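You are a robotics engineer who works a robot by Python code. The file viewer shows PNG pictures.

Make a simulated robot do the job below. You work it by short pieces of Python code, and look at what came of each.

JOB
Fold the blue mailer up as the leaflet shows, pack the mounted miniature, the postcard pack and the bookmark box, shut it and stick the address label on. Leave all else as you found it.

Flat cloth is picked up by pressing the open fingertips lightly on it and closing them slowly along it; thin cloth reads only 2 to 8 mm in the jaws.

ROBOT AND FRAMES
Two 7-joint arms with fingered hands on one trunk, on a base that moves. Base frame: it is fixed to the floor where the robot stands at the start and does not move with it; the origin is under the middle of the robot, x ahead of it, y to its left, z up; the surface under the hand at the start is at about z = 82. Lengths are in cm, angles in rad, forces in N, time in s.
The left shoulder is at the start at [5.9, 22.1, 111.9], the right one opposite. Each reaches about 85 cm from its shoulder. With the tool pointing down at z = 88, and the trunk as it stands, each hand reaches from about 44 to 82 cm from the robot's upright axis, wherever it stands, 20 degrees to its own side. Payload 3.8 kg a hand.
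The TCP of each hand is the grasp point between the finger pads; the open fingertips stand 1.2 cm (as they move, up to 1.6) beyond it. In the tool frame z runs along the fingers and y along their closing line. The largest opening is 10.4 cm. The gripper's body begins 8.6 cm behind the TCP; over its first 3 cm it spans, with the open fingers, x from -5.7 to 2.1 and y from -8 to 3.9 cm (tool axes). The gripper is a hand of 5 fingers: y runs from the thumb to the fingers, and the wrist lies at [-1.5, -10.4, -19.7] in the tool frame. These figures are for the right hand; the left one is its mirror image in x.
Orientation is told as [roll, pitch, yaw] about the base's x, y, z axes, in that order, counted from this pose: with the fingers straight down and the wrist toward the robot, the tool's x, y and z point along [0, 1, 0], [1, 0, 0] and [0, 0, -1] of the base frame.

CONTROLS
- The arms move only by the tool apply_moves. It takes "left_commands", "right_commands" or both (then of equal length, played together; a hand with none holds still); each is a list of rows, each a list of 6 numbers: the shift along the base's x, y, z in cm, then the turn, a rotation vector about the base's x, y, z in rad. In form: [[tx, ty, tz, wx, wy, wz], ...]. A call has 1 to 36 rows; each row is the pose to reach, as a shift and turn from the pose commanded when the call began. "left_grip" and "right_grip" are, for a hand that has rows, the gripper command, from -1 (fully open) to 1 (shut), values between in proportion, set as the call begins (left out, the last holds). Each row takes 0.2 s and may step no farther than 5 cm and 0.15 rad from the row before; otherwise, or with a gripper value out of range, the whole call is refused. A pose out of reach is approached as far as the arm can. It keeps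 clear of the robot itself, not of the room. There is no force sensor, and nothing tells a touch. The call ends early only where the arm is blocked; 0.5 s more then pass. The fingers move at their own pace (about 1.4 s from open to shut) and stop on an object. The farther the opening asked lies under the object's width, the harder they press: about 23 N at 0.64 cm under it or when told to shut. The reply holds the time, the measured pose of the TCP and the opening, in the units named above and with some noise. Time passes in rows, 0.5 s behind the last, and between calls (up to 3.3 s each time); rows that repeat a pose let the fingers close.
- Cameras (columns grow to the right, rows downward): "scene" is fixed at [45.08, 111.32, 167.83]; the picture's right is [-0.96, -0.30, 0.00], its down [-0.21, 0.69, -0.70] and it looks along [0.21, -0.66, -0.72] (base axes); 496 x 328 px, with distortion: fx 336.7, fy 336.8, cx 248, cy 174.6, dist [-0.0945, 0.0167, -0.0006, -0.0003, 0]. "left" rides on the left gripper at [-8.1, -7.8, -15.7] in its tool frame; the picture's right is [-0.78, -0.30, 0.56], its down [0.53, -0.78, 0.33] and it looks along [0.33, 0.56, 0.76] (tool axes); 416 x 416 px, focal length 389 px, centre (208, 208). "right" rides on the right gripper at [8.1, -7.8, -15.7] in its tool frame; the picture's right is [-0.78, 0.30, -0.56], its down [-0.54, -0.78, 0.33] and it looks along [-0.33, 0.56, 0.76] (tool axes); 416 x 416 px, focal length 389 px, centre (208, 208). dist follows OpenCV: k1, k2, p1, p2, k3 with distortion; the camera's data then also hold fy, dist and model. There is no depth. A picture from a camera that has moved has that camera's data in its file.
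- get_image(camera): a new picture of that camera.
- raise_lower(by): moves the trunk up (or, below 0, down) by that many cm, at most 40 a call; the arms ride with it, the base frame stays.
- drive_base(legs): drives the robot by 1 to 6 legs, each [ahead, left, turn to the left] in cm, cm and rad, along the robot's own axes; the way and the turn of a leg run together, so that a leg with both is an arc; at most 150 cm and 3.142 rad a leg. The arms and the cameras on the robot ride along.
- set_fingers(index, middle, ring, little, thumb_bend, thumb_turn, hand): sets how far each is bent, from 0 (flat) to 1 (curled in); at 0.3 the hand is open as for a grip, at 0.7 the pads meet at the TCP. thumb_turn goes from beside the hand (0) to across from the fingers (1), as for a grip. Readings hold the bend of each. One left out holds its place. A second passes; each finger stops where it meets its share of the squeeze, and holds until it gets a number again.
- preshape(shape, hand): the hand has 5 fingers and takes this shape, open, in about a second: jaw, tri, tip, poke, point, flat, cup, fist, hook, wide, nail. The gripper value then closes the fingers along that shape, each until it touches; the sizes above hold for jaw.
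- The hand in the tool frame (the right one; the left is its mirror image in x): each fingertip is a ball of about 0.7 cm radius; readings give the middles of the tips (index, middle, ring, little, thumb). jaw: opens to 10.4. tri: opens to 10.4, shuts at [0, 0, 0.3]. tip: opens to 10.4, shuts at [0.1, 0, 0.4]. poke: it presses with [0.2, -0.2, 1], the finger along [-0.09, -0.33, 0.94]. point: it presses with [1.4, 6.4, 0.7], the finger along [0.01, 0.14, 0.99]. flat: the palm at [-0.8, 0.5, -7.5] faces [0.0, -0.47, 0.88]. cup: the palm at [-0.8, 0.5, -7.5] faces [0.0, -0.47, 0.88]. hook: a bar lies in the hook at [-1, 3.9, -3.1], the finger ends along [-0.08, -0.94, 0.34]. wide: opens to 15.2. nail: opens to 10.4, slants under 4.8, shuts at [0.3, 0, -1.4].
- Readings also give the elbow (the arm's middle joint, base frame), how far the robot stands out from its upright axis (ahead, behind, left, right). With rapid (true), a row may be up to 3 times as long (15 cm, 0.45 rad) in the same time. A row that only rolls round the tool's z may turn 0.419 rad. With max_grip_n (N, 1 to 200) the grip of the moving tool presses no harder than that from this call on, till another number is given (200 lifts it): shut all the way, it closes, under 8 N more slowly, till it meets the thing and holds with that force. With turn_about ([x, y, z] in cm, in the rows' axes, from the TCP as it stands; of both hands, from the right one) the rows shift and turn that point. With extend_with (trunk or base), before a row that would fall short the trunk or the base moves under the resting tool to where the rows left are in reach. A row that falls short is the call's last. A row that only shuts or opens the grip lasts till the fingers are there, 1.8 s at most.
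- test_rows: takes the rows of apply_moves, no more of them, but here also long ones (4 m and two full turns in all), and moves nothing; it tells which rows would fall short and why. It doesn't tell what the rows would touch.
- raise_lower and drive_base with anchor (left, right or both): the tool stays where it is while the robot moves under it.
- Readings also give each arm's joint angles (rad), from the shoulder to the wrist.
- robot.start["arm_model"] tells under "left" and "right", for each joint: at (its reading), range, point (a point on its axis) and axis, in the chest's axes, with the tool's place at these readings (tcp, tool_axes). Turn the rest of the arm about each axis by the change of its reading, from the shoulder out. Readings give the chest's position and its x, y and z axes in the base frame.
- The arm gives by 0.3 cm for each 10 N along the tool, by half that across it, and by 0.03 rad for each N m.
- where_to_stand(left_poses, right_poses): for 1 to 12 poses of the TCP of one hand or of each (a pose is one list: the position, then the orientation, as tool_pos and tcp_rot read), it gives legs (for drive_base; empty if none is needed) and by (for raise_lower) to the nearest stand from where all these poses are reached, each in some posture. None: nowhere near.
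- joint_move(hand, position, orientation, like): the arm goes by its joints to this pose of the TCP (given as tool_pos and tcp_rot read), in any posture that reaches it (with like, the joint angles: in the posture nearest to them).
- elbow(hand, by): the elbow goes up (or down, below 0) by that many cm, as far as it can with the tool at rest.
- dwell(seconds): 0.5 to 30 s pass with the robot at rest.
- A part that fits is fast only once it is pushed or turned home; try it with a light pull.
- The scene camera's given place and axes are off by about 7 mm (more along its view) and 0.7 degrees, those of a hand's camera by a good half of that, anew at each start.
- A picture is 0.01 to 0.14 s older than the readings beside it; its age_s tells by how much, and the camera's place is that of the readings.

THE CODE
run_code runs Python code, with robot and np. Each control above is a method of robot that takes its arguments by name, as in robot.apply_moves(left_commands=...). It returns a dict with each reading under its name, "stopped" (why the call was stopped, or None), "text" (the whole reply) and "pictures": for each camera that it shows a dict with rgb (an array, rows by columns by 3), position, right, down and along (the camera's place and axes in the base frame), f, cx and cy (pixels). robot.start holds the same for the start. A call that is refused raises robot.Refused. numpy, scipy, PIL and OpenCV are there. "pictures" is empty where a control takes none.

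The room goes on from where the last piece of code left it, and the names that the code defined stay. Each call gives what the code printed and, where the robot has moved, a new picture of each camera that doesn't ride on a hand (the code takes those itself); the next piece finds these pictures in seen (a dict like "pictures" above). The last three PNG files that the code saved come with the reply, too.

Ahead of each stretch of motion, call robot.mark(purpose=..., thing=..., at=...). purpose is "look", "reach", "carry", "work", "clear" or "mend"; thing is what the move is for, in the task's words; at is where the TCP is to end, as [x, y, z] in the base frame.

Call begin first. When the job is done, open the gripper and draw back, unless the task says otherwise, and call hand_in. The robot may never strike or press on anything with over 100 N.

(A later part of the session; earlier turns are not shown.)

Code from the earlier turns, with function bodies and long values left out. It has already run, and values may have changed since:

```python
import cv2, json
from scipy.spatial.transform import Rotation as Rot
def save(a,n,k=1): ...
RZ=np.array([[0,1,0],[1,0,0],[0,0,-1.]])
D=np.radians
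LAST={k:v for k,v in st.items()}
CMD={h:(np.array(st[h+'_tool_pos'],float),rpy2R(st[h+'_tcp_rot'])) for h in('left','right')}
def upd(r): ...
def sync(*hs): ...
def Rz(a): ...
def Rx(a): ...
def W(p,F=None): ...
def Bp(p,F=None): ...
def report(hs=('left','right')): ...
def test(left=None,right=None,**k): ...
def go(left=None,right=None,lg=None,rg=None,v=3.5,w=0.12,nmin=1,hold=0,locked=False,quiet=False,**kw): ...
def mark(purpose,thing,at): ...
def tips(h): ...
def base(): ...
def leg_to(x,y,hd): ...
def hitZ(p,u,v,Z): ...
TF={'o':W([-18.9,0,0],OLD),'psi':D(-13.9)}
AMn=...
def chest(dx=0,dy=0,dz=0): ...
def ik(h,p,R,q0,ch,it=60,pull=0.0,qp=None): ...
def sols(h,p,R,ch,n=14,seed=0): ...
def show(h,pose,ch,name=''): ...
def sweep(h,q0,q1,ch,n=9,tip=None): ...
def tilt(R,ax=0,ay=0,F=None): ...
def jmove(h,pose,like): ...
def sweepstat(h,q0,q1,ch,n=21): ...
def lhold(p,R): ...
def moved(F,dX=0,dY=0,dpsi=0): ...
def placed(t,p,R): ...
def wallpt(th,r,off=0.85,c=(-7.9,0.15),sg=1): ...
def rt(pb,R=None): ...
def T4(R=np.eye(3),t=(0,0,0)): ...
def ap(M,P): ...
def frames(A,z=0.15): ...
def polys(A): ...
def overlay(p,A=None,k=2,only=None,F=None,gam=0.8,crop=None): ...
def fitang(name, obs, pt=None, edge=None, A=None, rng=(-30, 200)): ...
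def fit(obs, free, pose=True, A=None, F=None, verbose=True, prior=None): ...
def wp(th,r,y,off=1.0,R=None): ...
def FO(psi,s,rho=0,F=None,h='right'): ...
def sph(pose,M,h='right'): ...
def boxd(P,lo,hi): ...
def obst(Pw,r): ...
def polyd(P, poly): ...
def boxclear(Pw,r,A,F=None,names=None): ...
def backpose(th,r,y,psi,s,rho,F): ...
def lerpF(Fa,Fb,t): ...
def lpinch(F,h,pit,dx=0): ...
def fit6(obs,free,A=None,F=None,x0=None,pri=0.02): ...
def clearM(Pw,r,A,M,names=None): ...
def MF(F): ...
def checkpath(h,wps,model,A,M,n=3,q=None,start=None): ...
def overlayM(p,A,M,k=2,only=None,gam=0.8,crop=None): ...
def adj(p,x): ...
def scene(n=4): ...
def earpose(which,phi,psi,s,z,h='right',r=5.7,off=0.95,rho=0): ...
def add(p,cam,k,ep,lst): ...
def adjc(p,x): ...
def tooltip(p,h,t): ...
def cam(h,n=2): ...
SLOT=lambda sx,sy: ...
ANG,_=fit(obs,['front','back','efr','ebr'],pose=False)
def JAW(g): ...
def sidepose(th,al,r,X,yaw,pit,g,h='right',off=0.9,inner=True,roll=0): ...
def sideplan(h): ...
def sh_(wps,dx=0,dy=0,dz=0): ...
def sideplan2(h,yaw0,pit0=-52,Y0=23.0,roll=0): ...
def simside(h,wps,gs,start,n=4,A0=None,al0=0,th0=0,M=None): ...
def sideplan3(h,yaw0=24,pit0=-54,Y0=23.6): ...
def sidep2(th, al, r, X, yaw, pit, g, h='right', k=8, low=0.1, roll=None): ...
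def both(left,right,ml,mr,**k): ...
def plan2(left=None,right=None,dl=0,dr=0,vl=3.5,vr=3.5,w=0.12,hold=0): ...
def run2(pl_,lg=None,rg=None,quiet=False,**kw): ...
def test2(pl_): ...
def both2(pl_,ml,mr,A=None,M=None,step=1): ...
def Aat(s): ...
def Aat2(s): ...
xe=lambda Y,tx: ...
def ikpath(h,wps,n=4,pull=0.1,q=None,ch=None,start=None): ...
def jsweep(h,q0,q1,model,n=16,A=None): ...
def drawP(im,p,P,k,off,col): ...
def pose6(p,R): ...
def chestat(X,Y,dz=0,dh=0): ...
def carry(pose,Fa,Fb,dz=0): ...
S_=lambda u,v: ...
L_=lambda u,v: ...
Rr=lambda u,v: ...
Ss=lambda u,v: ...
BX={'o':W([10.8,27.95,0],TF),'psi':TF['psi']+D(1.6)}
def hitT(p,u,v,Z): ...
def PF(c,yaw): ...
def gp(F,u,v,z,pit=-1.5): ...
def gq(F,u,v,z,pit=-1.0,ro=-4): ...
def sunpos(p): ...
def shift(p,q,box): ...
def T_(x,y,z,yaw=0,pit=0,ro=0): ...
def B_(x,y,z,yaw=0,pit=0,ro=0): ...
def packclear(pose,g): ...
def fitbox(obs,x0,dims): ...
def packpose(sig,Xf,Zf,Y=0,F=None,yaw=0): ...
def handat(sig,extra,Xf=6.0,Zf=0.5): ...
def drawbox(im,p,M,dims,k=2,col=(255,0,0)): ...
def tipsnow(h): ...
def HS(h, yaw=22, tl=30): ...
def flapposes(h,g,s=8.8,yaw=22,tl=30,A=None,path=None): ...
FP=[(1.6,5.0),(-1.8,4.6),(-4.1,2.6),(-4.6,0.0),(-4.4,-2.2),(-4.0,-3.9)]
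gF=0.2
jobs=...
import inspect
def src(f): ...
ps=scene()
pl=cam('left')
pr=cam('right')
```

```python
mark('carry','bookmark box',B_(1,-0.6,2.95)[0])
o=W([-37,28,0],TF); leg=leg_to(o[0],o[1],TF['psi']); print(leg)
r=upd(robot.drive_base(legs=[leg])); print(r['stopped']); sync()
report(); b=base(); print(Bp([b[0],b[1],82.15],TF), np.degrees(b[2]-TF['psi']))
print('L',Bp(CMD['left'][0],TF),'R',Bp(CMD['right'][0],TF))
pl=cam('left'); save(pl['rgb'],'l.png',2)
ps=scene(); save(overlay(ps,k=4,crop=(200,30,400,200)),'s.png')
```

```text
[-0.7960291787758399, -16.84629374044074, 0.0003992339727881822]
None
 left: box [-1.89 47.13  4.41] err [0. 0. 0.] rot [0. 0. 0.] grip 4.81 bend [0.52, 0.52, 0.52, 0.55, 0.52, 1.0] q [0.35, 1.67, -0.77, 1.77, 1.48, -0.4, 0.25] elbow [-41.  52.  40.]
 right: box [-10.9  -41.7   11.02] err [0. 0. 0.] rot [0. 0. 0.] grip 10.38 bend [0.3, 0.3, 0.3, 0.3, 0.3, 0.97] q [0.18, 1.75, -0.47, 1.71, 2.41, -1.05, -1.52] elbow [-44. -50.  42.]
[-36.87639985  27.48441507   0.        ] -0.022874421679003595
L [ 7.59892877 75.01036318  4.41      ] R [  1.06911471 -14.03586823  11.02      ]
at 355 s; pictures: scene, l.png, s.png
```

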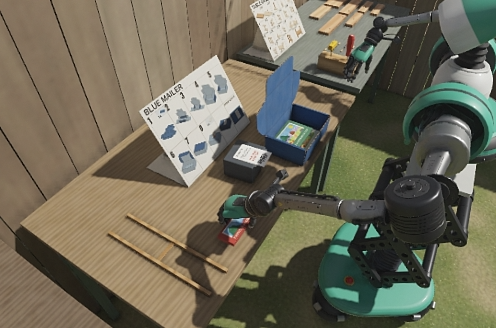

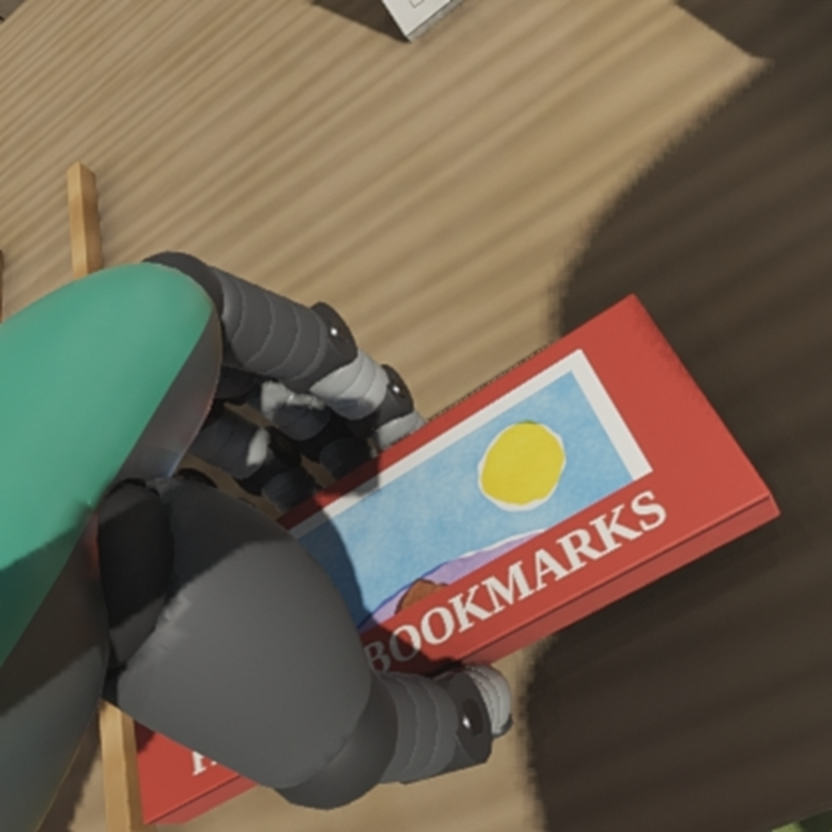

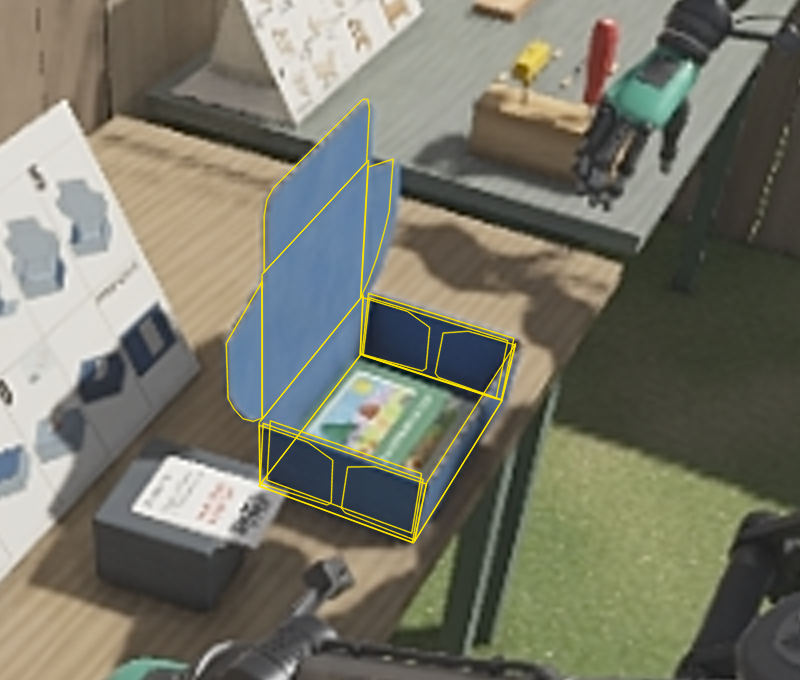

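```python
M=MF(BX)
RL=T_(0,0,0,0,-1,-4)[1]; RLb=B_(0,0,0,0,-1,-4)[1]
wL=[(W([7.4,72,9.5],TF),RL),(W([7.2,63,12.5],TF),RL),(W([7.5,46,12.8],TF),RL),(W([-1.2,5,12.3]),RLb),(W([0.8,-0.5,10.5]),RLb)]
test(left=wL,v=3.0)
checkpath('left',wL,JAW(0.05),ANG,M,n=2)
gF=0.2
PR=flapposes('right',gF,path=FP)
for p in PR: print(Bp(p[0]).round(1))
pre=flapposes('right',gF,path=[(3.0,11.0)])[0]
print('pre',Bp(pre[0]).round(1))
mid=(W([2,-33,16]),Rot.from_matrix(np.array([CMD['right'][1],pre[1]])).mean().as_matrix())
wR=[mid,pre,PR[0]]
ikpath('right',wR+PR[1:])
checkpath('right',wR,JAW(gF),ANG,M,n=3)
test(right=wR+PR[1:])
```

```text
19 rows: every row is in reach
left fingertips at the last pose, as now bent (base frame): [[59.3, 6.3, 92.3], [59.7, 8.0, 92.2], [59.9, 9.6, 92.5], [60.2, 11.2, 93.7], [53.0, 8.3, 92.3]]
0.0 low 3.1 {} {} ik 0.0 0.74
0.5 low 6.1 {} {} ik 0.0 0.66
1.0 low 8.3 {} {} ik 0.0 0.59
1.5 low 10.3 {} {} ik 0.0 0.46
2.0 low 11.3 {} {} ik 0.0 0.35
2.5 low 11.5 {} {'stand': 3.1} ik 0.0 0.23
3.0 low 11.6 {} {'stand': 3.1} ik 0.0 0.21
3.5 low 11.4 {} {'stand': 4.1} ik 0.0 0.27
4.0 low 11.1 {} {} ik 0.0 0.4
4.5 low 10.4 {} {} ik 0.0 0.47
5.0 low 9.3 {'lid': (2.0, 6)} {} ik 0.0 0.51
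[ 13.  -15.3  16.5]
[  9.6 -14.9  16.5]
[  7.3 -12.9  16.5]
[  6.8 -10.3  16.5]
[ 7.  -8.1 16.5]
[ 7.4 -6.4 16.5]
pre [ 14.4 -21.3  16.5]
0 0.0 0.5 [ 0.33  1.71 -0.58  1.71  2.36 -1.07 -1.49] [-32. -24.  41.]
1 0.0 0.46 [ 0.88  0.94 -0.51  1.17  1.92 -1.55 -0.67] [-19. -17.  27.]
2 0.0 0.48 [ 1.17  0.45 -0.48  0.51  1.79 -1.44 -0.31] [-9. -6. 28.]
3 0.0 0.67 [ 0.97  0.45 -0.41  0.9   1.71 -1.33 -0.09] [-11.  -6.  24.]
4 0.0 0.7 [ 0.81  0.52 -0.36  1.16  1.71 -1.31  0.01] [-14.  -8.  21.]
5 0.0 0.75 [ 0.72  0.55 -0.35  1.33  1.69 -1.26  0.09] [-16.  -9.  20.]
6 0.0 0.79 [ 0.7   0.53 -0.37  1.39  1.66 -1.21  0.14] [-16.  -8.  19.]
7 0.0 0.82 [ 0.71  0.5  -0.4   1.4   1.63 -1.18  0.17] [-16.  -7.  19.]
8 0.0 0.85 [ 0.73  0.47 -0.43  1.39  1.61 -1.16  0.19] [-15.  -7.  19.]
0.0 low 9.8 {} {} ik 0.0 0.53
0.3 low 12.0 {} {} ik 0.0 0.63
0.7 low 13.7 {} {} ik 0.0 0.49
1.0 low 14.1 {} {} ik 0.0 0.46
1.3 low 14.0 {} {} ik 0.0 0.46
1.7 low 13.5 {} {} ik 0.0 0.44
2.0 low 12.8 {} {} ik 0.0 0.48
2.3 low 12.8 {} {} ik 0.0 0.59
2.7 low 12.8 {'dr': (1.3, 16)} {} ik 0.0 0.62
3.0 low 12.8 {'dr': (0.6, 16)} {} ik 0.0 0.66
18 rows: every row is in reach
right fingertips at the last pose, as now bent (base frame): [[67.3, 1.9, 99.0], [67.4, 1.2, 97.5], [67.6, 0.0, 96.3], [67.8, -2.4, 95.9], [55.7, -0.4, 98.5]]
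at 355 s; pictures: scene
```

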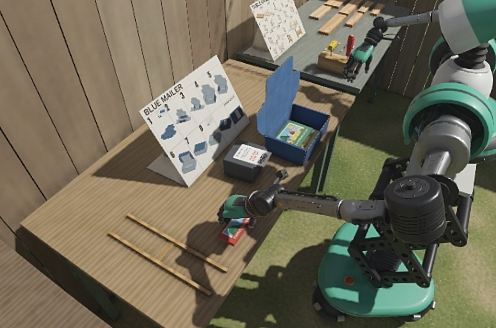

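```python
mark('carry','bookmark box',B_(1,-0.6,2.95)[0])
go(left=wL,v=3.0)
pl=cam('left'); save(overlay(pl,k=2),'l.png')
ps=scene(); save(overlay(ps,k=4,crop=(200,30,400,200),only=['base']),'s.png')
```

```text
t 358.7 rows 19
 left: box [ 1.04 -0.65 10.4 ] err [ 0.24 -0.15 -0.1 ] rot [ 0.1  0.1 -0.2] grip 4.87 bend [0.52, 0.52, 0.52, 0.48, 0.52, 1.0] q [0.87, 0.38, -1.02, 1.91, 0.32, -1.61, 1.12] elbow [-22.  31.  20.]
 right: box [-10.76 -41.66  10.92] err [ 0.13  0.04 -0.1 ] rot [-0.1  0.1  0. ] grip 10.38 bend [0.3, 0.3, 0.3, 0.3, 0.3, 0.97] q [0.18, 1.75, -0.47, 1.71, 2.41, -1.05, -1.52] elbow [-44. -50.  43.]
at 359 s; pictures: scene, l.png, s.png
```

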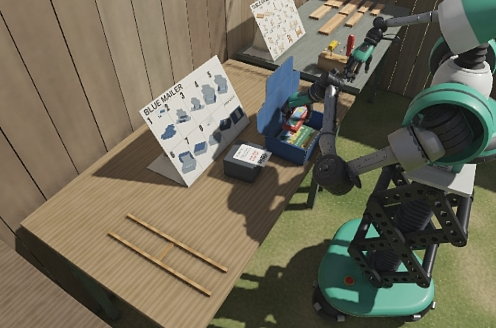

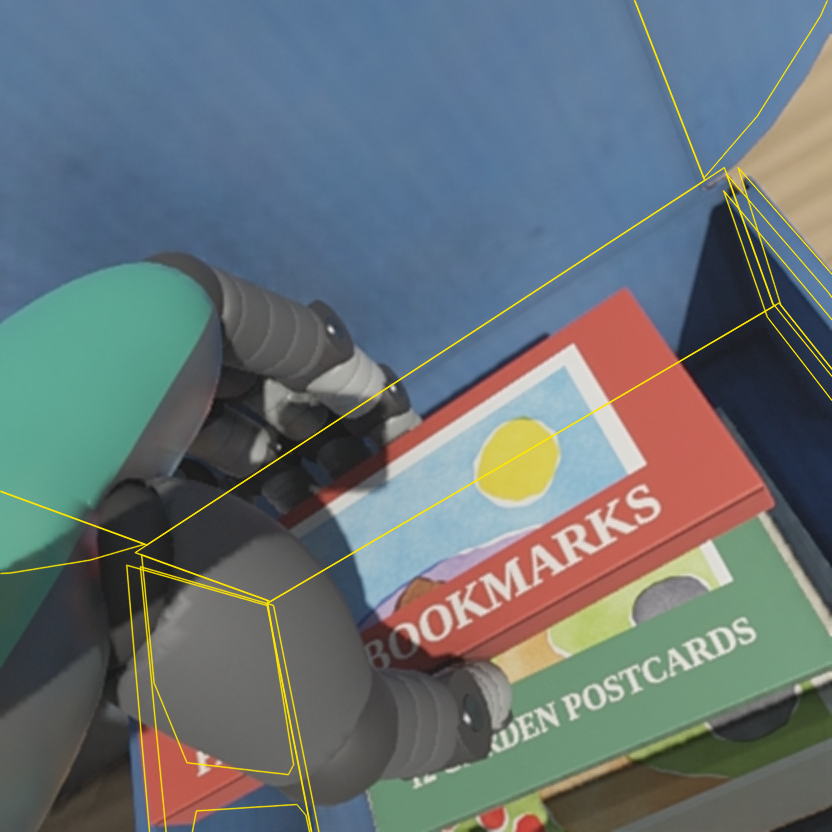

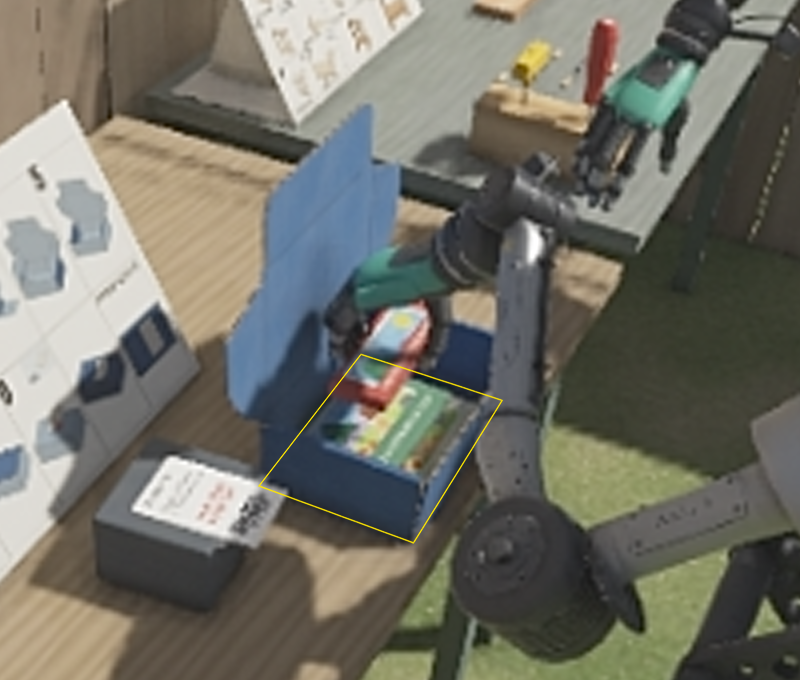

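```python
w=[(W([0.8,-0.5,4.2]),RLb),(W([0.8,-0.5,3.05]),RLb)]
if test(left=w,v=2.2):
    go(left=w,v=2.2)
    print(tips('left'))
pl=cam('left'); save(overlay(pl,k=2,only=['base']),'l.png')
```

```text
5 rows: every row is in reach
left fingertips at the last pose, as now bent (base frame): [[59.3, 6.3, 84.9], [59.7, 8.0, 84.8], [60.0, 9.6, 85.0], [61.0, 11.1, 86.1], [53.1, 8.3, 84.8]]
t 360.1 rows 5
 left: box [ 0.99 -0.34  3.39] err [0.19 0.16 0.34] rot [-0.1 -0.2 -0.2] grip 4.87 bend [0.52, 0.52, 0.52, 0.47, 0.5, 1.0] q [0.78, 0.4, -1.09, 1.82, 0.22, -1.44, 1.16] elbow [-24.  32.  18.]
 right: box [-10.79 -41.57  10.93] err [ 0.11  0.13 -0.09] rot [-0.2 -0.  -0. ] grip 10.38 bend [0.3, 0.3, 0.3, 0.3, 0.3, 0.97] q [0.18, 1.75, -0.47, 1.71, 2.42, -1.05, -1.52] elbow [-44. -50.  43.]
[[ 4.18 -0.94  3.05]
 [ 4.1   0.75  2.97]
 [ 4.16  2.35  3.27]
 [ 4.86  3.99  4.26]
 [-2.44 -0.34  3.03]]
at 360 s; pictures: scene, l.png
```

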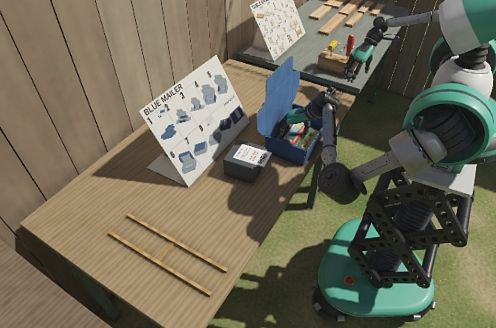

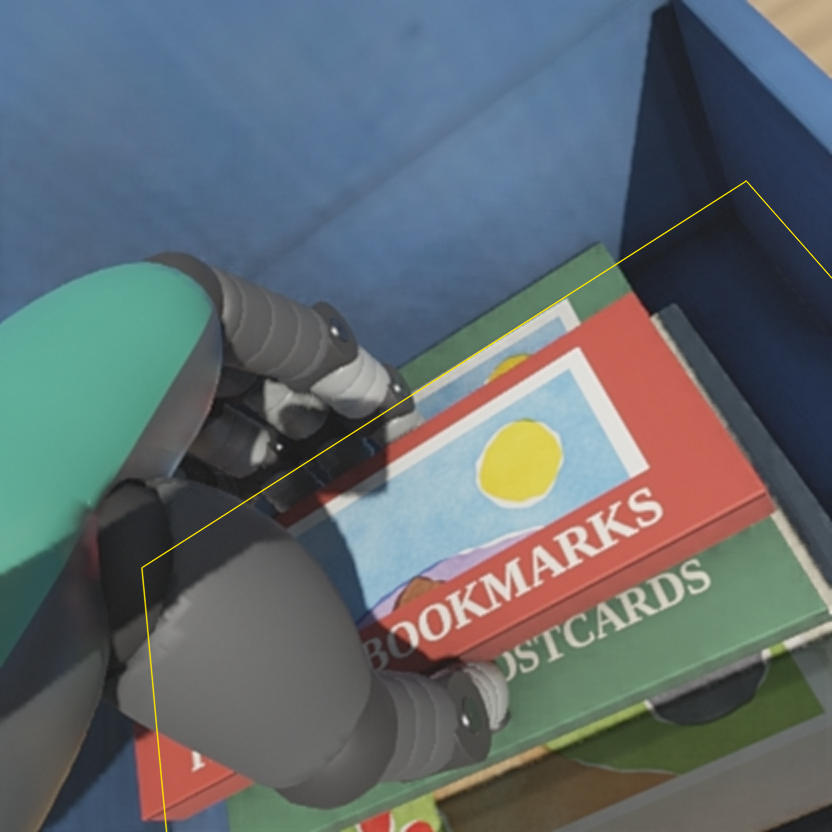

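```python
r=upd(robot.get_image(camera='left')); report(['left']); print(tips('left'))
pl2=cam('left'); save(pl2['rgb'],'l.png',2)
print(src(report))
```

```text
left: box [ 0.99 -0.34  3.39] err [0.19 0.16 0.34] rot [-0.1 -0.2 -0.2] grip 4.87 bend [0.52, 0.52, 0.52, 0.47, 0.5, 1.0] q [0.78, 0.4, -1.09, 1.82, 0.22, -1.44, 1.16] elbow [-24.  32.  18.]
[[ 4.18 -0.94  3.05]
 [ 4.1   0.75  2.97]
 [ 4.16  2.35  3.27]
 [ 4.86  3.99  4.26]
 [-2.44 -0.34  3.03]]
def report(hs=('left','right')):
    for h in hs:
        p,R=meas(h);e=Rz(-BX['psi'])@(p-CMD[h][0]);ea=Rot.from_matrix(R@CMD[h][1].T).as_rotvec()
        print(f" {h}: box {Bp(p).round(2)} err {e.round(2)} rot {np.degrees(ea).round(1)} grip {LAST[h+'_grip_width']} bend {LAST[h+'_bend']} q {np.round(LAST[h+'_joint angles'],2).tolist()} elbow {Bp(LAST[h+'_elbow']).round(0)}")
at 360 s; pictures: l.png
```

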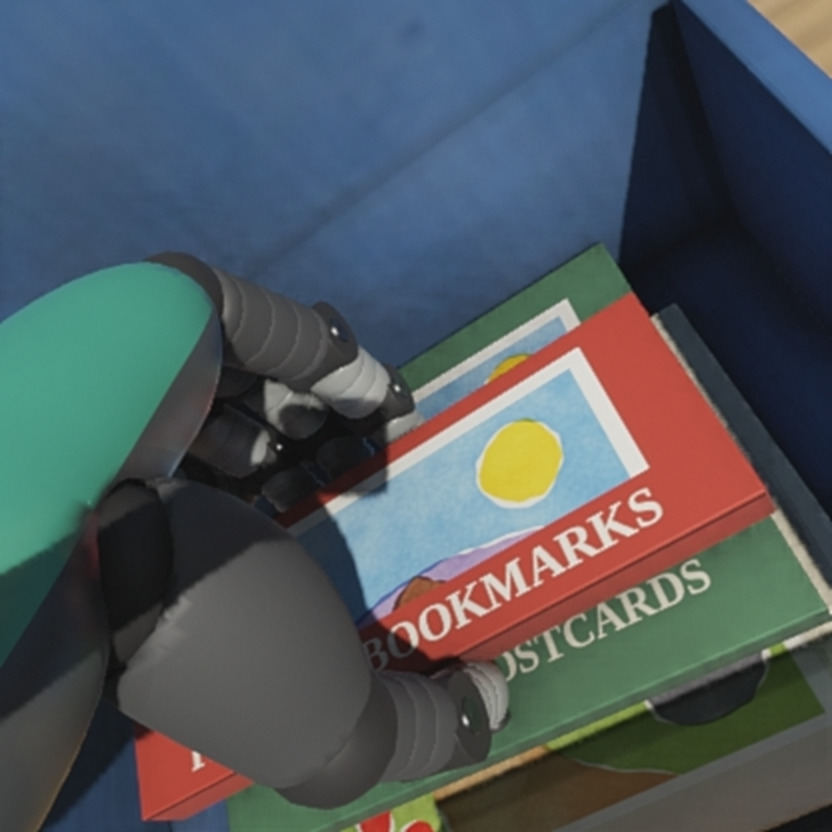

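```python
for pit in (8,12,16):
    H=B_(2.1,-1.0,4.9,0,pit,-2)
    Pw,rr=sph(H,JAW(0.95),'left'); 
    PB=np.array([Bp(p) for p in Pw])
    print(pit,clearM(Pw,rr,ANG,M),'tips',PB[[0,4,8,16]].round(1).tolist(),'mcp',PB[[3,7]].round(1).tolist())
    q,e,mg,ps_=ik('left',H[0],H[1],LAST['left_joint angles'],chest(),pull=0.1); print(q.round(2),round(e,2),round(mg,2),Bp(ps_[3]).round(0))
H=B_(2.1,-1.0,4.9,0,12,-2)
A_,ra=sph(H,JAW(0.95),'left')
for p in PR:
    B2,rb=sph(p,JAW(gF),'right'); print((np.linalg.norm(A_[:,None]-B2[None],axis=2)-ra[:,None]-rb[None]).min().round(1),end=' ')
for b in (90,120,142,150):
    print(b,clearM(A_,ra,dict(ANG,dr=b),M,names=['dr']))
print(AMn['left']['rg'])
```

```text
8 {'back': (1.3, 6), 'lid': (1.1, 3)} tips [[2.9, -1.6, 4.5], [2.9, 0.1, 4.3], [3.0, 1.8, 4.7], [1.1, -1.0, 4.7]] mcp [[5.7, -1.7, 12.8], [5.7, 0.2, 12.7]]
[ 1.    0.36 -1.18  1.68  0.52 -1.51  1.16] 0.0 0.5 [-20.  30.  22.]
12 {'back': (1.1, 10), 'lid': (0.6, 3)} tips [[2.9, -1.6, 4.5], [2.8, 0.1, 4.3], [2.9, 1.8, 4.6], [1.1, -1.0, 4.8]] mcp [[6.3, -1.7, 12.5], [6.3, 0.2, 12.5]]
[ 1.04  0.35 -1.19  1.63  0.62 -1.51  1.15] 0.0 0.5 [-20.  30.  23.]
16 {'back': (0.8, 14), 'lid': (0.1, 3)} tips [[2.8, -1.6, 4.4], [2.8, 0.1, 4.2], [2.9, 1.8, 4.6], [1.1, -1.0, 4.9]] mcp [[6.8, -1.7, 12.2], [6.8, 0.2, 12.2]]
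[ 1.07  0.33 -1.19  1.57  0.7  -1.52  1.12] 0.0 0.49 [-19.  30.  24.]
13.1 10.3 7.8 6.4 4.8 3.4 90 {}
120 {}
142 {}
150 {}
[[-1.15192  2.96706]
 [-0.40143  2.56563]
 [-2.56563  2.56563]
 [ 0.03491  2.51327]
 [-2.86234  2.86234]
 [-2.00713  2.00713]
 [-3.00197  3.00197]]
at 360 s; pictures: none, as the robot has not moved
```

```python
mark('clear','bookmark box',W([0.9,-0.5,6.0]))
go(left=[(W([0.8,-0.5,3.45]),RLb)],lg=0.08,hold=2,quiet=True)
report(['left'])
if LAST['left_grip_width']>6.2:
    go(left=[(W([0.8,-0.6,6.0]),B_(0,0,0,0,2,-3)[1])],v=1.5)
pl=cam('left'); save(overlay(pl,k=2,only=['base']),'l.png')
ps=scene(); save(overlay(ps,k=4,crop=(200,30,400,200),only=['base']),'s.png')
```

```text
left: box [ 0.98 -0.36  3.4 ] err [ 0.18  0.14 -0.05] rot [ 0.1  0.  -0.2] grip 7.36 bend [0.43, 0.42, 0.43, 0.42, 0.42, 0.99] q [0.78, 0.4, -1.09, 1.82, 0.23, -1.44, 1.16] elbow [-24.  32.  18.]
t 362.0 rows 2
 left: box [ 0.91 -0.49  6.  ] err [0.11 0.11 0.  ] rot [ 0.  -0.2 -0.2] grip 7.08 bend [0.43, 0.43, 0.43, 0.43, 0.43, 0.99] q [0.83, 0.37, -1.06, 1.83, 0.3, -1.54, 1.12] elbow [-23.  31.  19.]
 right: box [-10.8  -41.59  10.94] err [ 0.1   0.1  -0.08] rot [-0.1  0.1  0. ] grip 10.38 bend [0.3, 0.3, 0.3, 0.3, 0.3, 0.97] q [0.18, 1.75, -0.47, 1.71, 2.42, -1.05, -1.52] elbow [-44. -50.  43.]
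at 362 s; pictures: scene, l.png, s.png
```

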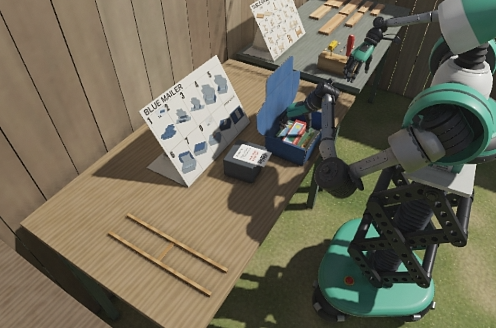

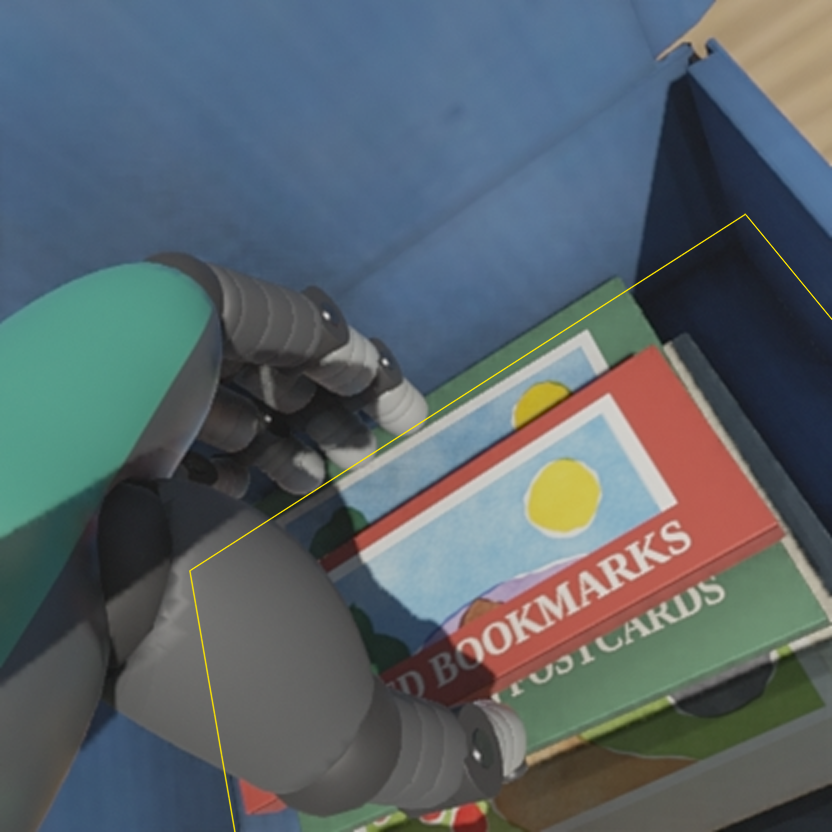

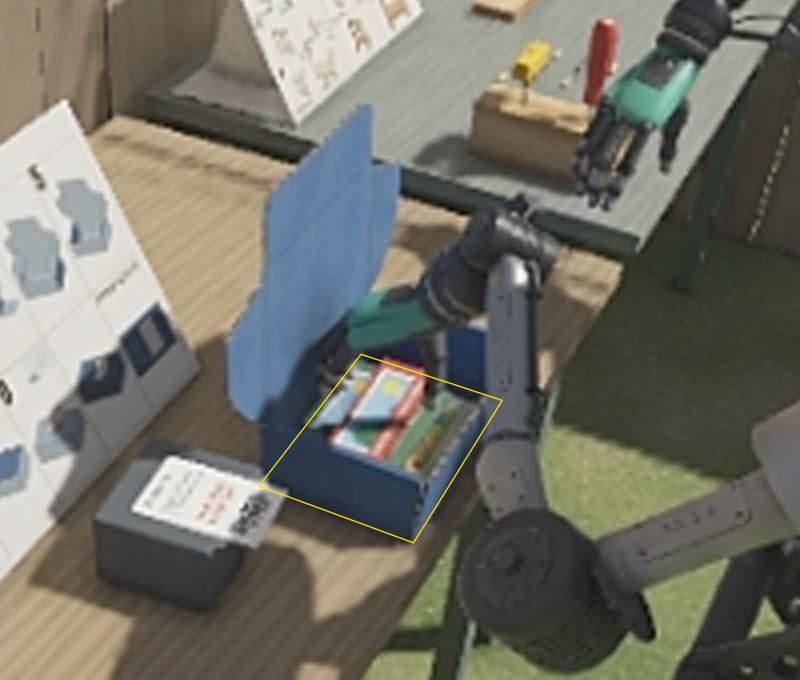

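```python
for Z in (3.3,3.8): print(hitZ(pl,655/2,345/2,Z).round(2),hitZ(pl,783/2,522/2,Z).round(2))
RH=B_(0,0,0,0,12,-2)[1]
wL=[(W([1.2,-0.8,6.0]),B_(0,0,0,0,6,-2)[1]),(W([1.9,-1.0,5.5]),RH),(W([2.0,-1.0,4.05]),RH)]
pre=flapposes('right',gF,path=[(2.6,9.0)])[0]
mid=(W([2,-33,16]),Rot.from_matrix(np.array([CMD['right'][1],pre[1]])).mean().as_matrix())
wR=[mid,pre]
P=plan2(left=wL,right=wR,dl=2,vl=0.5,vr=3.5)
test2(P); both2(P,JAW(0.93),JAW(gF),step=2)
```

```text
[ 3.88 -7.65  3.3 ] [-1.67 -7.91  3.3 ]
[ 3.61 -7.65  3.8 ] [-1.79 -7.91  3.8 ]
13 rows: every row is in reach
left 
0 hands 26.5 L {} {} R {} {}
2 hands 24.0 L {} {} R {} {}
4 hands 21.7 L {'lid': (1.1, 3)} {} R {} {}
6 hands 20.0 L {'back': (1.1, 10), 'lid': (0.7, 3)} {} R {} {}
8 hands 18.3 L {'back': (1.0, 14), 'lid': (0.6, 3)} {} R {} {}
10 hands 16.9 L {'back': (1.0, 14), 'lid': (0.6, 3)} {} R {} {}
12 hands 15.8 L {'back': (1.0, 14), 'lid': (0.6, 3)} {} R {} {}
at 362 s; pictures: scene
```

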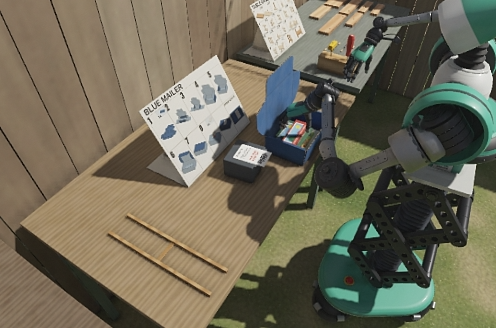

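```python
mark('reach','right dust flap of the mailer',PR[0][0])
run2(P,lg=0.93,rg=gF)
print(tips('left')); print(tips('right'))
pr=cam('right'); save(overlay(pr,k=2),'r.png')
pl=cam('left'); save(overlay(pl,k=2),'l.png')
ps=scene(); save(overlay(ps,k=4,crop=(200,30,400,200)),'s.png')
```

```text
t 365.1 rows 13
 left: box [ 2.14 -0.78  4.76] err [0.14 0.22 0.71] rot [-0.1 -0.3 -0.1] grip 0.38 bend [0.7, 0.69, 0.68, 0.67, 0.68, 1.0] q [0.88, 0.28, -1.0, 1.62, 0.46, -1.58, 1.01] elbow [-22.  28.  20.]
 right: box [ 13.92 -19.19  16.48] err [-0.12  0.07 -0.05] rot [-0.2  0.   0.2] grip 3.99 bend [0.54, 0.54, 0.54, 0.54, 0.54, 1.0] q [1.1, 0.47, -0.5, 0.65, 1.81, -1.39, -0.24] elbow [-21. -34.  27.]
[[ 2.88 -1.39  4.27]
 [ 2.93  0.37  4.21]
 [ 3.09  1.98  4.44]
 [ 3.59  3.6   5.57]
 [ 1.12 -0.65  4.58]]
[[ 16.22 -17.48  16.76]
 [ 16.64 -18.38  15.32]
 [ 17.12 -19.42  14.13]
 [ 17.85 -21.06  13.25]
 [ 11.14 -20.1   16.41]]
at 365 s; pictures: scene, r.png, l.png, s.png
```

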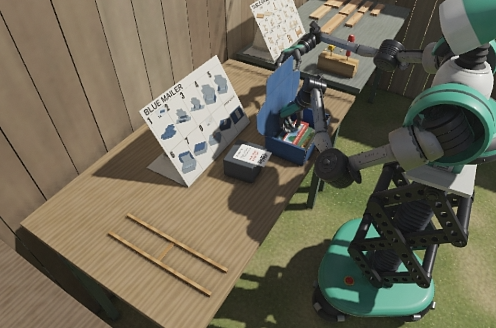

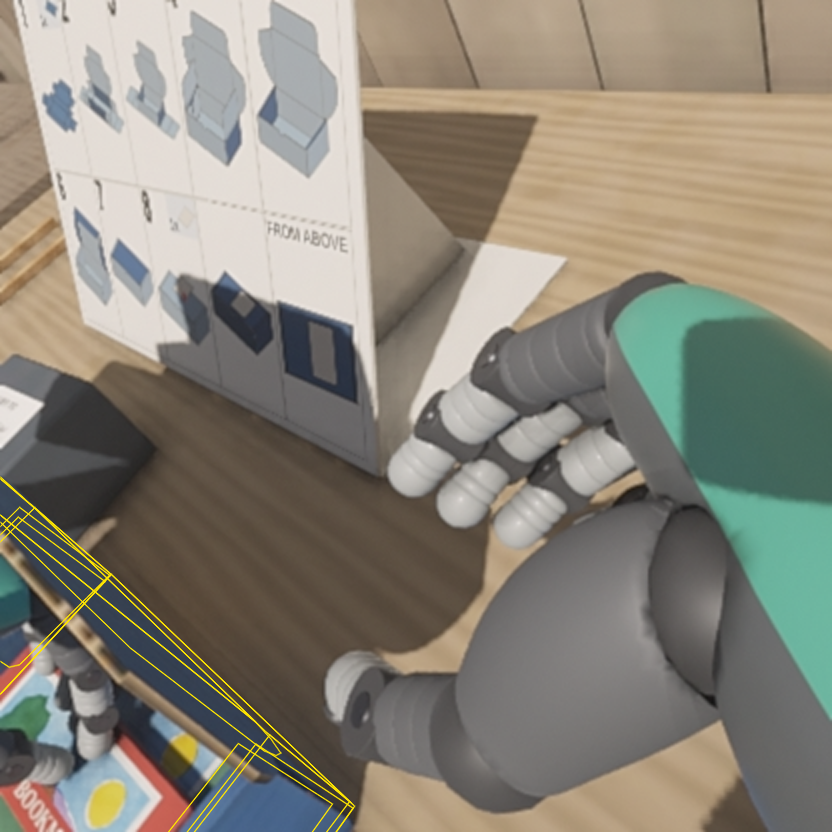

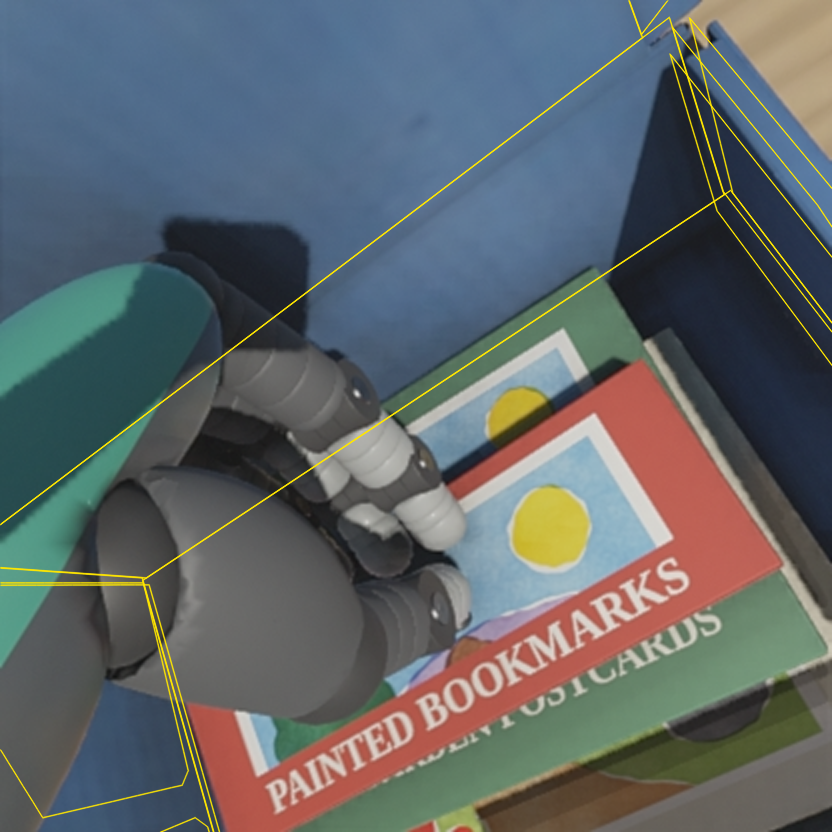

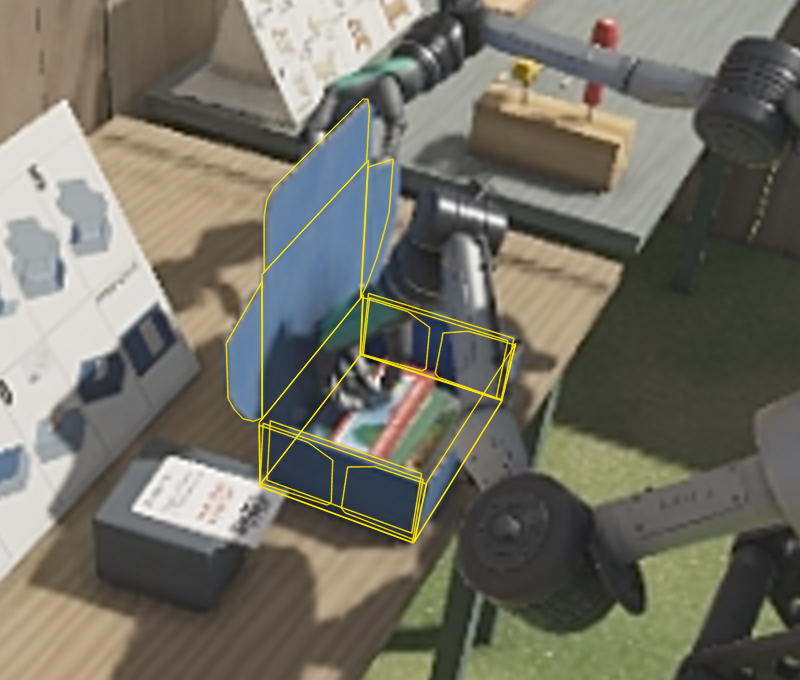

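```python
print(hitZ(pr,265/2,773/2,14.3).round(2),hitZ(pr,120/2,676/2,20).round(2))
save(cv2.resize((255*(pr['rgb'][240:416,0:200]/255)**0.7).astype('u1'),None,fx=5,fy=5,interpolation=cv2.INTER_CUBIC),'r.png')
FP2=[(1.2,5.1),(-2.0,4.8),(-4.3,2.9),(-4.9,0.2),(-4.6,-2.2),(-4.1,-3.9)]
PR=flapposes('right',gF,path=FP2)
P=plan2(right=PR,vr=1.5); test2(P); both2(P,JAW(0.93),JAW(gF),A=dict(ANG,dr=150),step=2)
```

```text
[  8.24 -17.98  14.3 ] [  8.35 -17.99  20.  ]
13 rows: every row is in reach
right 
0 hands 15.2 L {'back': (1.0, 14), 'lid': (0.6, 3)} {} R {} {}
2 hands 12.9 L {'back': (1.0, 14), 'lid': (0.6, 3)} {} R {} {}
4 hands 10.6 L {'back': (1.0, 14), 'lid': (0.6, 3)} {} R {} {}
6 hands 8.1 L {'back': (1.0, 14), 'lid': (0.6, 3)} {} R {'lid': (0.9, 0), 'dr': (0.9, 0)} {}
8 hands 6.2 L {'back': (1.0, 14), 'lid': (0.6, 3)} {} R {'lid': (-0.6, 0), 'dr': (0.0, 4)} {}
10 hands 5.3 L {'back': (1.0, 14), 'lid': (0.6, 3)} {} R {'lid': (-0.5, 0), 'dr': (1.3, 12)} {}
12 hands 3.5 L {'back': (1.0, 14), 'lid': (0.6, 3)} {} R {'lid': (0.1, 0), 'dr': (0.6, 16)} {}
at 365 s; pictures: scene, r.png
```

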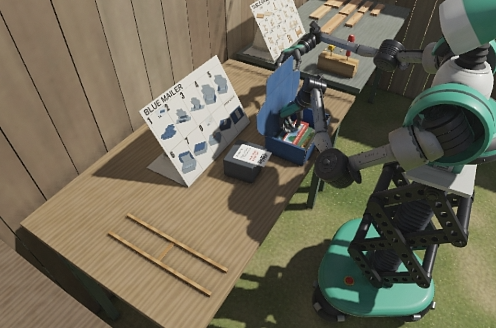

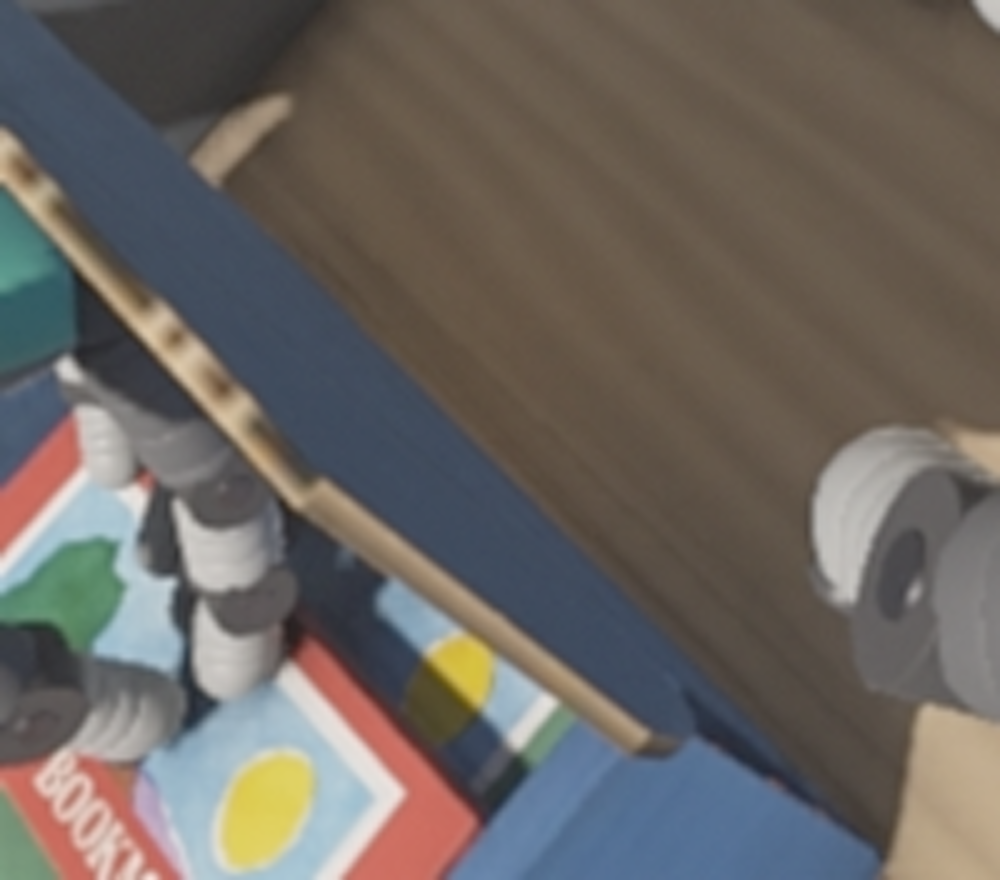

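```python
FP2=[(1.0,5.3),(-2.1,4.9),(-4.3,3.0),(-4.9,0.3),(-4.6,-2.1),(-4.1,-3.8)]
PR=flapposes('right',gF,path=FP2)
mark('work','right dust flap of the mailer',PR[-1][0])
ps0=scene()
go(right=PR,v=1.5)
print(tips('left')); print(tips('right'))
pr=cam('right'); save(overlay(pr,dict(ANG,dr=143),k=2,only=['dr','lid']),'r.png')
pl=cam('left'); save(overlay(pl,dict(ANG,dr=143),k=2),'l.png')
ps=scene(); save(overlay(ps,dict(ANG,dr=143),k=4,crop=(200,30,400,200)),'s.png')
```

```text
t 368.2 rows 13
 left: box [ 2.22 -0.86  4.89] err [0.22 0.14 0.84] rot [-0.3 -0.5 -0.1] grip 0.56 bend [0.67, 0.67, 0.68, 0.67, 0.68, 1.0] q [0.88, 0.28, -1.0, 1.62, 0.45, -1.57, 1.02] elbow [-22.  29.  20.]
 right: box [ 7.29 -6.53 16.7 ] err [-0.06 -0.06  0.17] rot [ 0.2 -0.   0.4] grip 4.17 bend [0.53, 0.54, 0.54, 0.54, 0.53, 1.0] q [0.8, 0.57, -0.59, 1.38, 1.76, -1.07, 0.16] elbow [-27. -36.  21.]
[[ 3.21 -1.45  4.28]
 [ 3.19  0.25  4.21]
 [ 3.16  1.89  4.57]
 [ 3.66  3.52  5.69]
 [ 1.2  -0.74  4.71]]
[[ 9.58 -4.8  16.99]
 [10.   -5.69 15.54]
 [10.48 -6.72 14.35]
 [11.22 -8.35 13.46]
 [ 4.41 -7.38 16.68]]
at 368 s; pictures: scene, r.png, l.png, s.png
```

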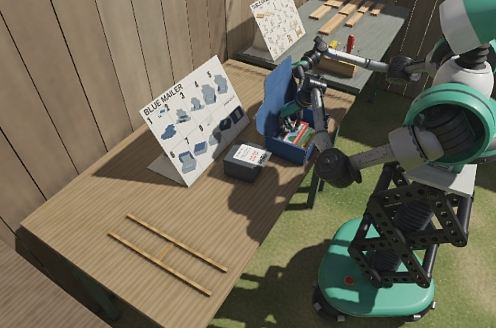

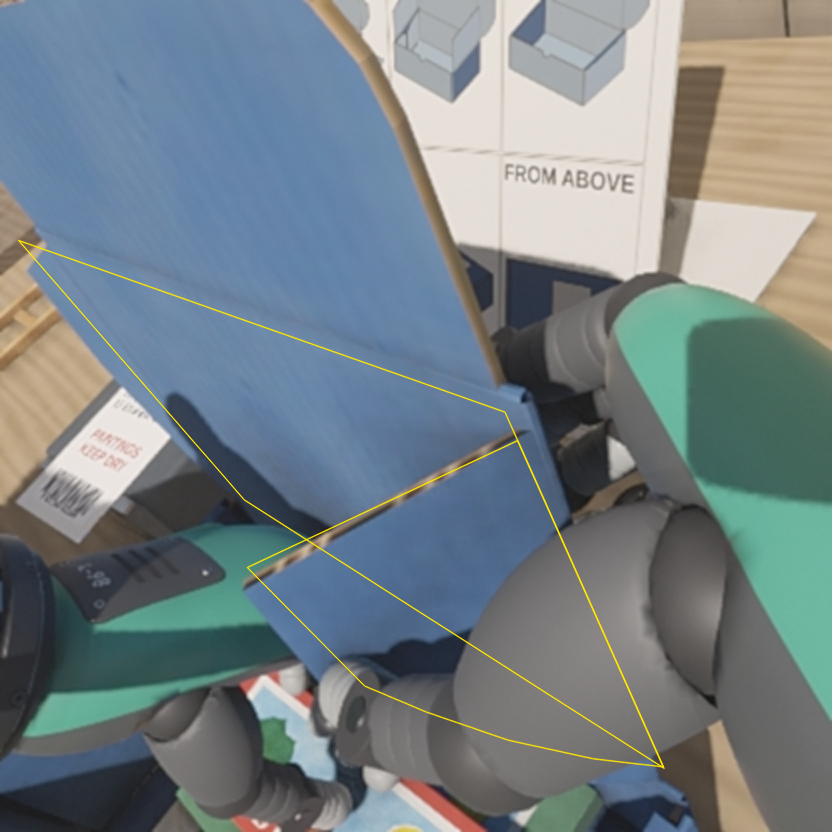

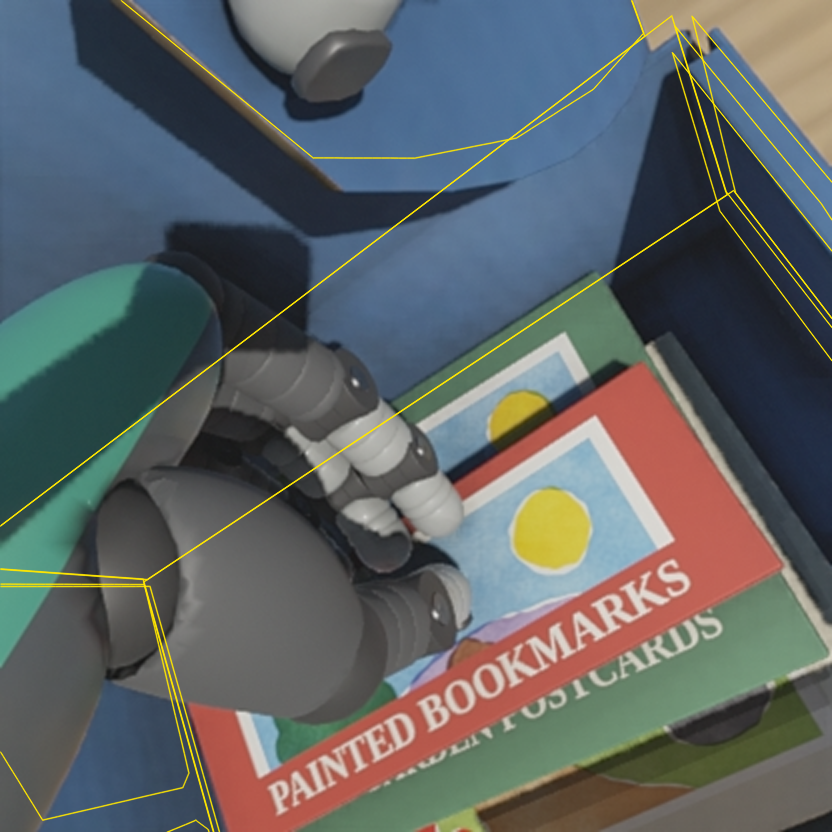

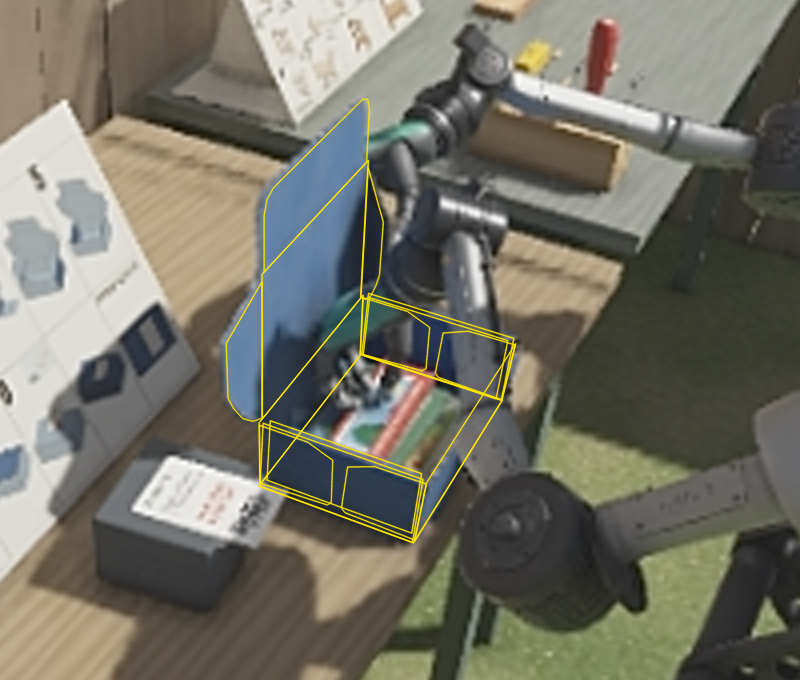

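```python
RP=flapposes('right',gF,path=[(-4.6,-1.8),(-4.7,0.8),(-4.7,4.0),(-5.2,6.2)])
for p in RP: print(Bp(p[0]).round(1))
mark('clear','right dust flap of the mailer',RP[-1][0])
if test(right=RP,v=2.2):
    go(right=RP,v=2.2)
pr=cam('right'); save(overlay(pr,dict(ANG,dr=94),k=2,only=['dr','lid']),'r.png')
pl=cam('left'); save(overlay(pl,dict(ANG,dr=94),k=2),'l.png')
ps=scene(); save(overlay(ps,dict(ANG,dr=94),k=4,crop=(200,30,400,200)),'s.png')
```

```text
[ 6.8 -8.5 16.5]
[  6.7 -11.1  16.5]
[  6.7 -14.3  16.5]
[  6.2 -16.5  16.5]
6 rows: every row is in reach
right fingertips at the last pose, as now bent (base frame): [[60.9, -8.0, 98.9], [61.0, -9.0, 97.5], [61.3, -10.1, 96.3], [61.7, -11.9, 95.5], [55.2, -9.4, 98.6]]
t 370.6 rows 6
 left: box [ 2.36 -0.95  4.96] err [0.36 0.05 0.91] rot [-0.5 -0.6  0.1] grip 0.5 bend [0.68, 0.68, 0.68, 0.67, 0.68, 1.0] q [0.88, 0.28, -1.0, 1.62, 0.45, -1.57, 1.02] elbow [-22.  29.  20.]
 right: box [  6.23 -16.53  16.62] err [-0.01 -0.07  0.09] rot [ 0.2 -0.1  0.1] grip 3.98 bend [0.54, 0.54, 0.54, 0.54, 0.56, 1.0] q [0.74, 0.7, -0.46, 1.32, 1.89, -1.22, 0.02] elbow [-29. -39.  22.]
at 371 s; pictures: scene, r.png, l.png, s.png
```

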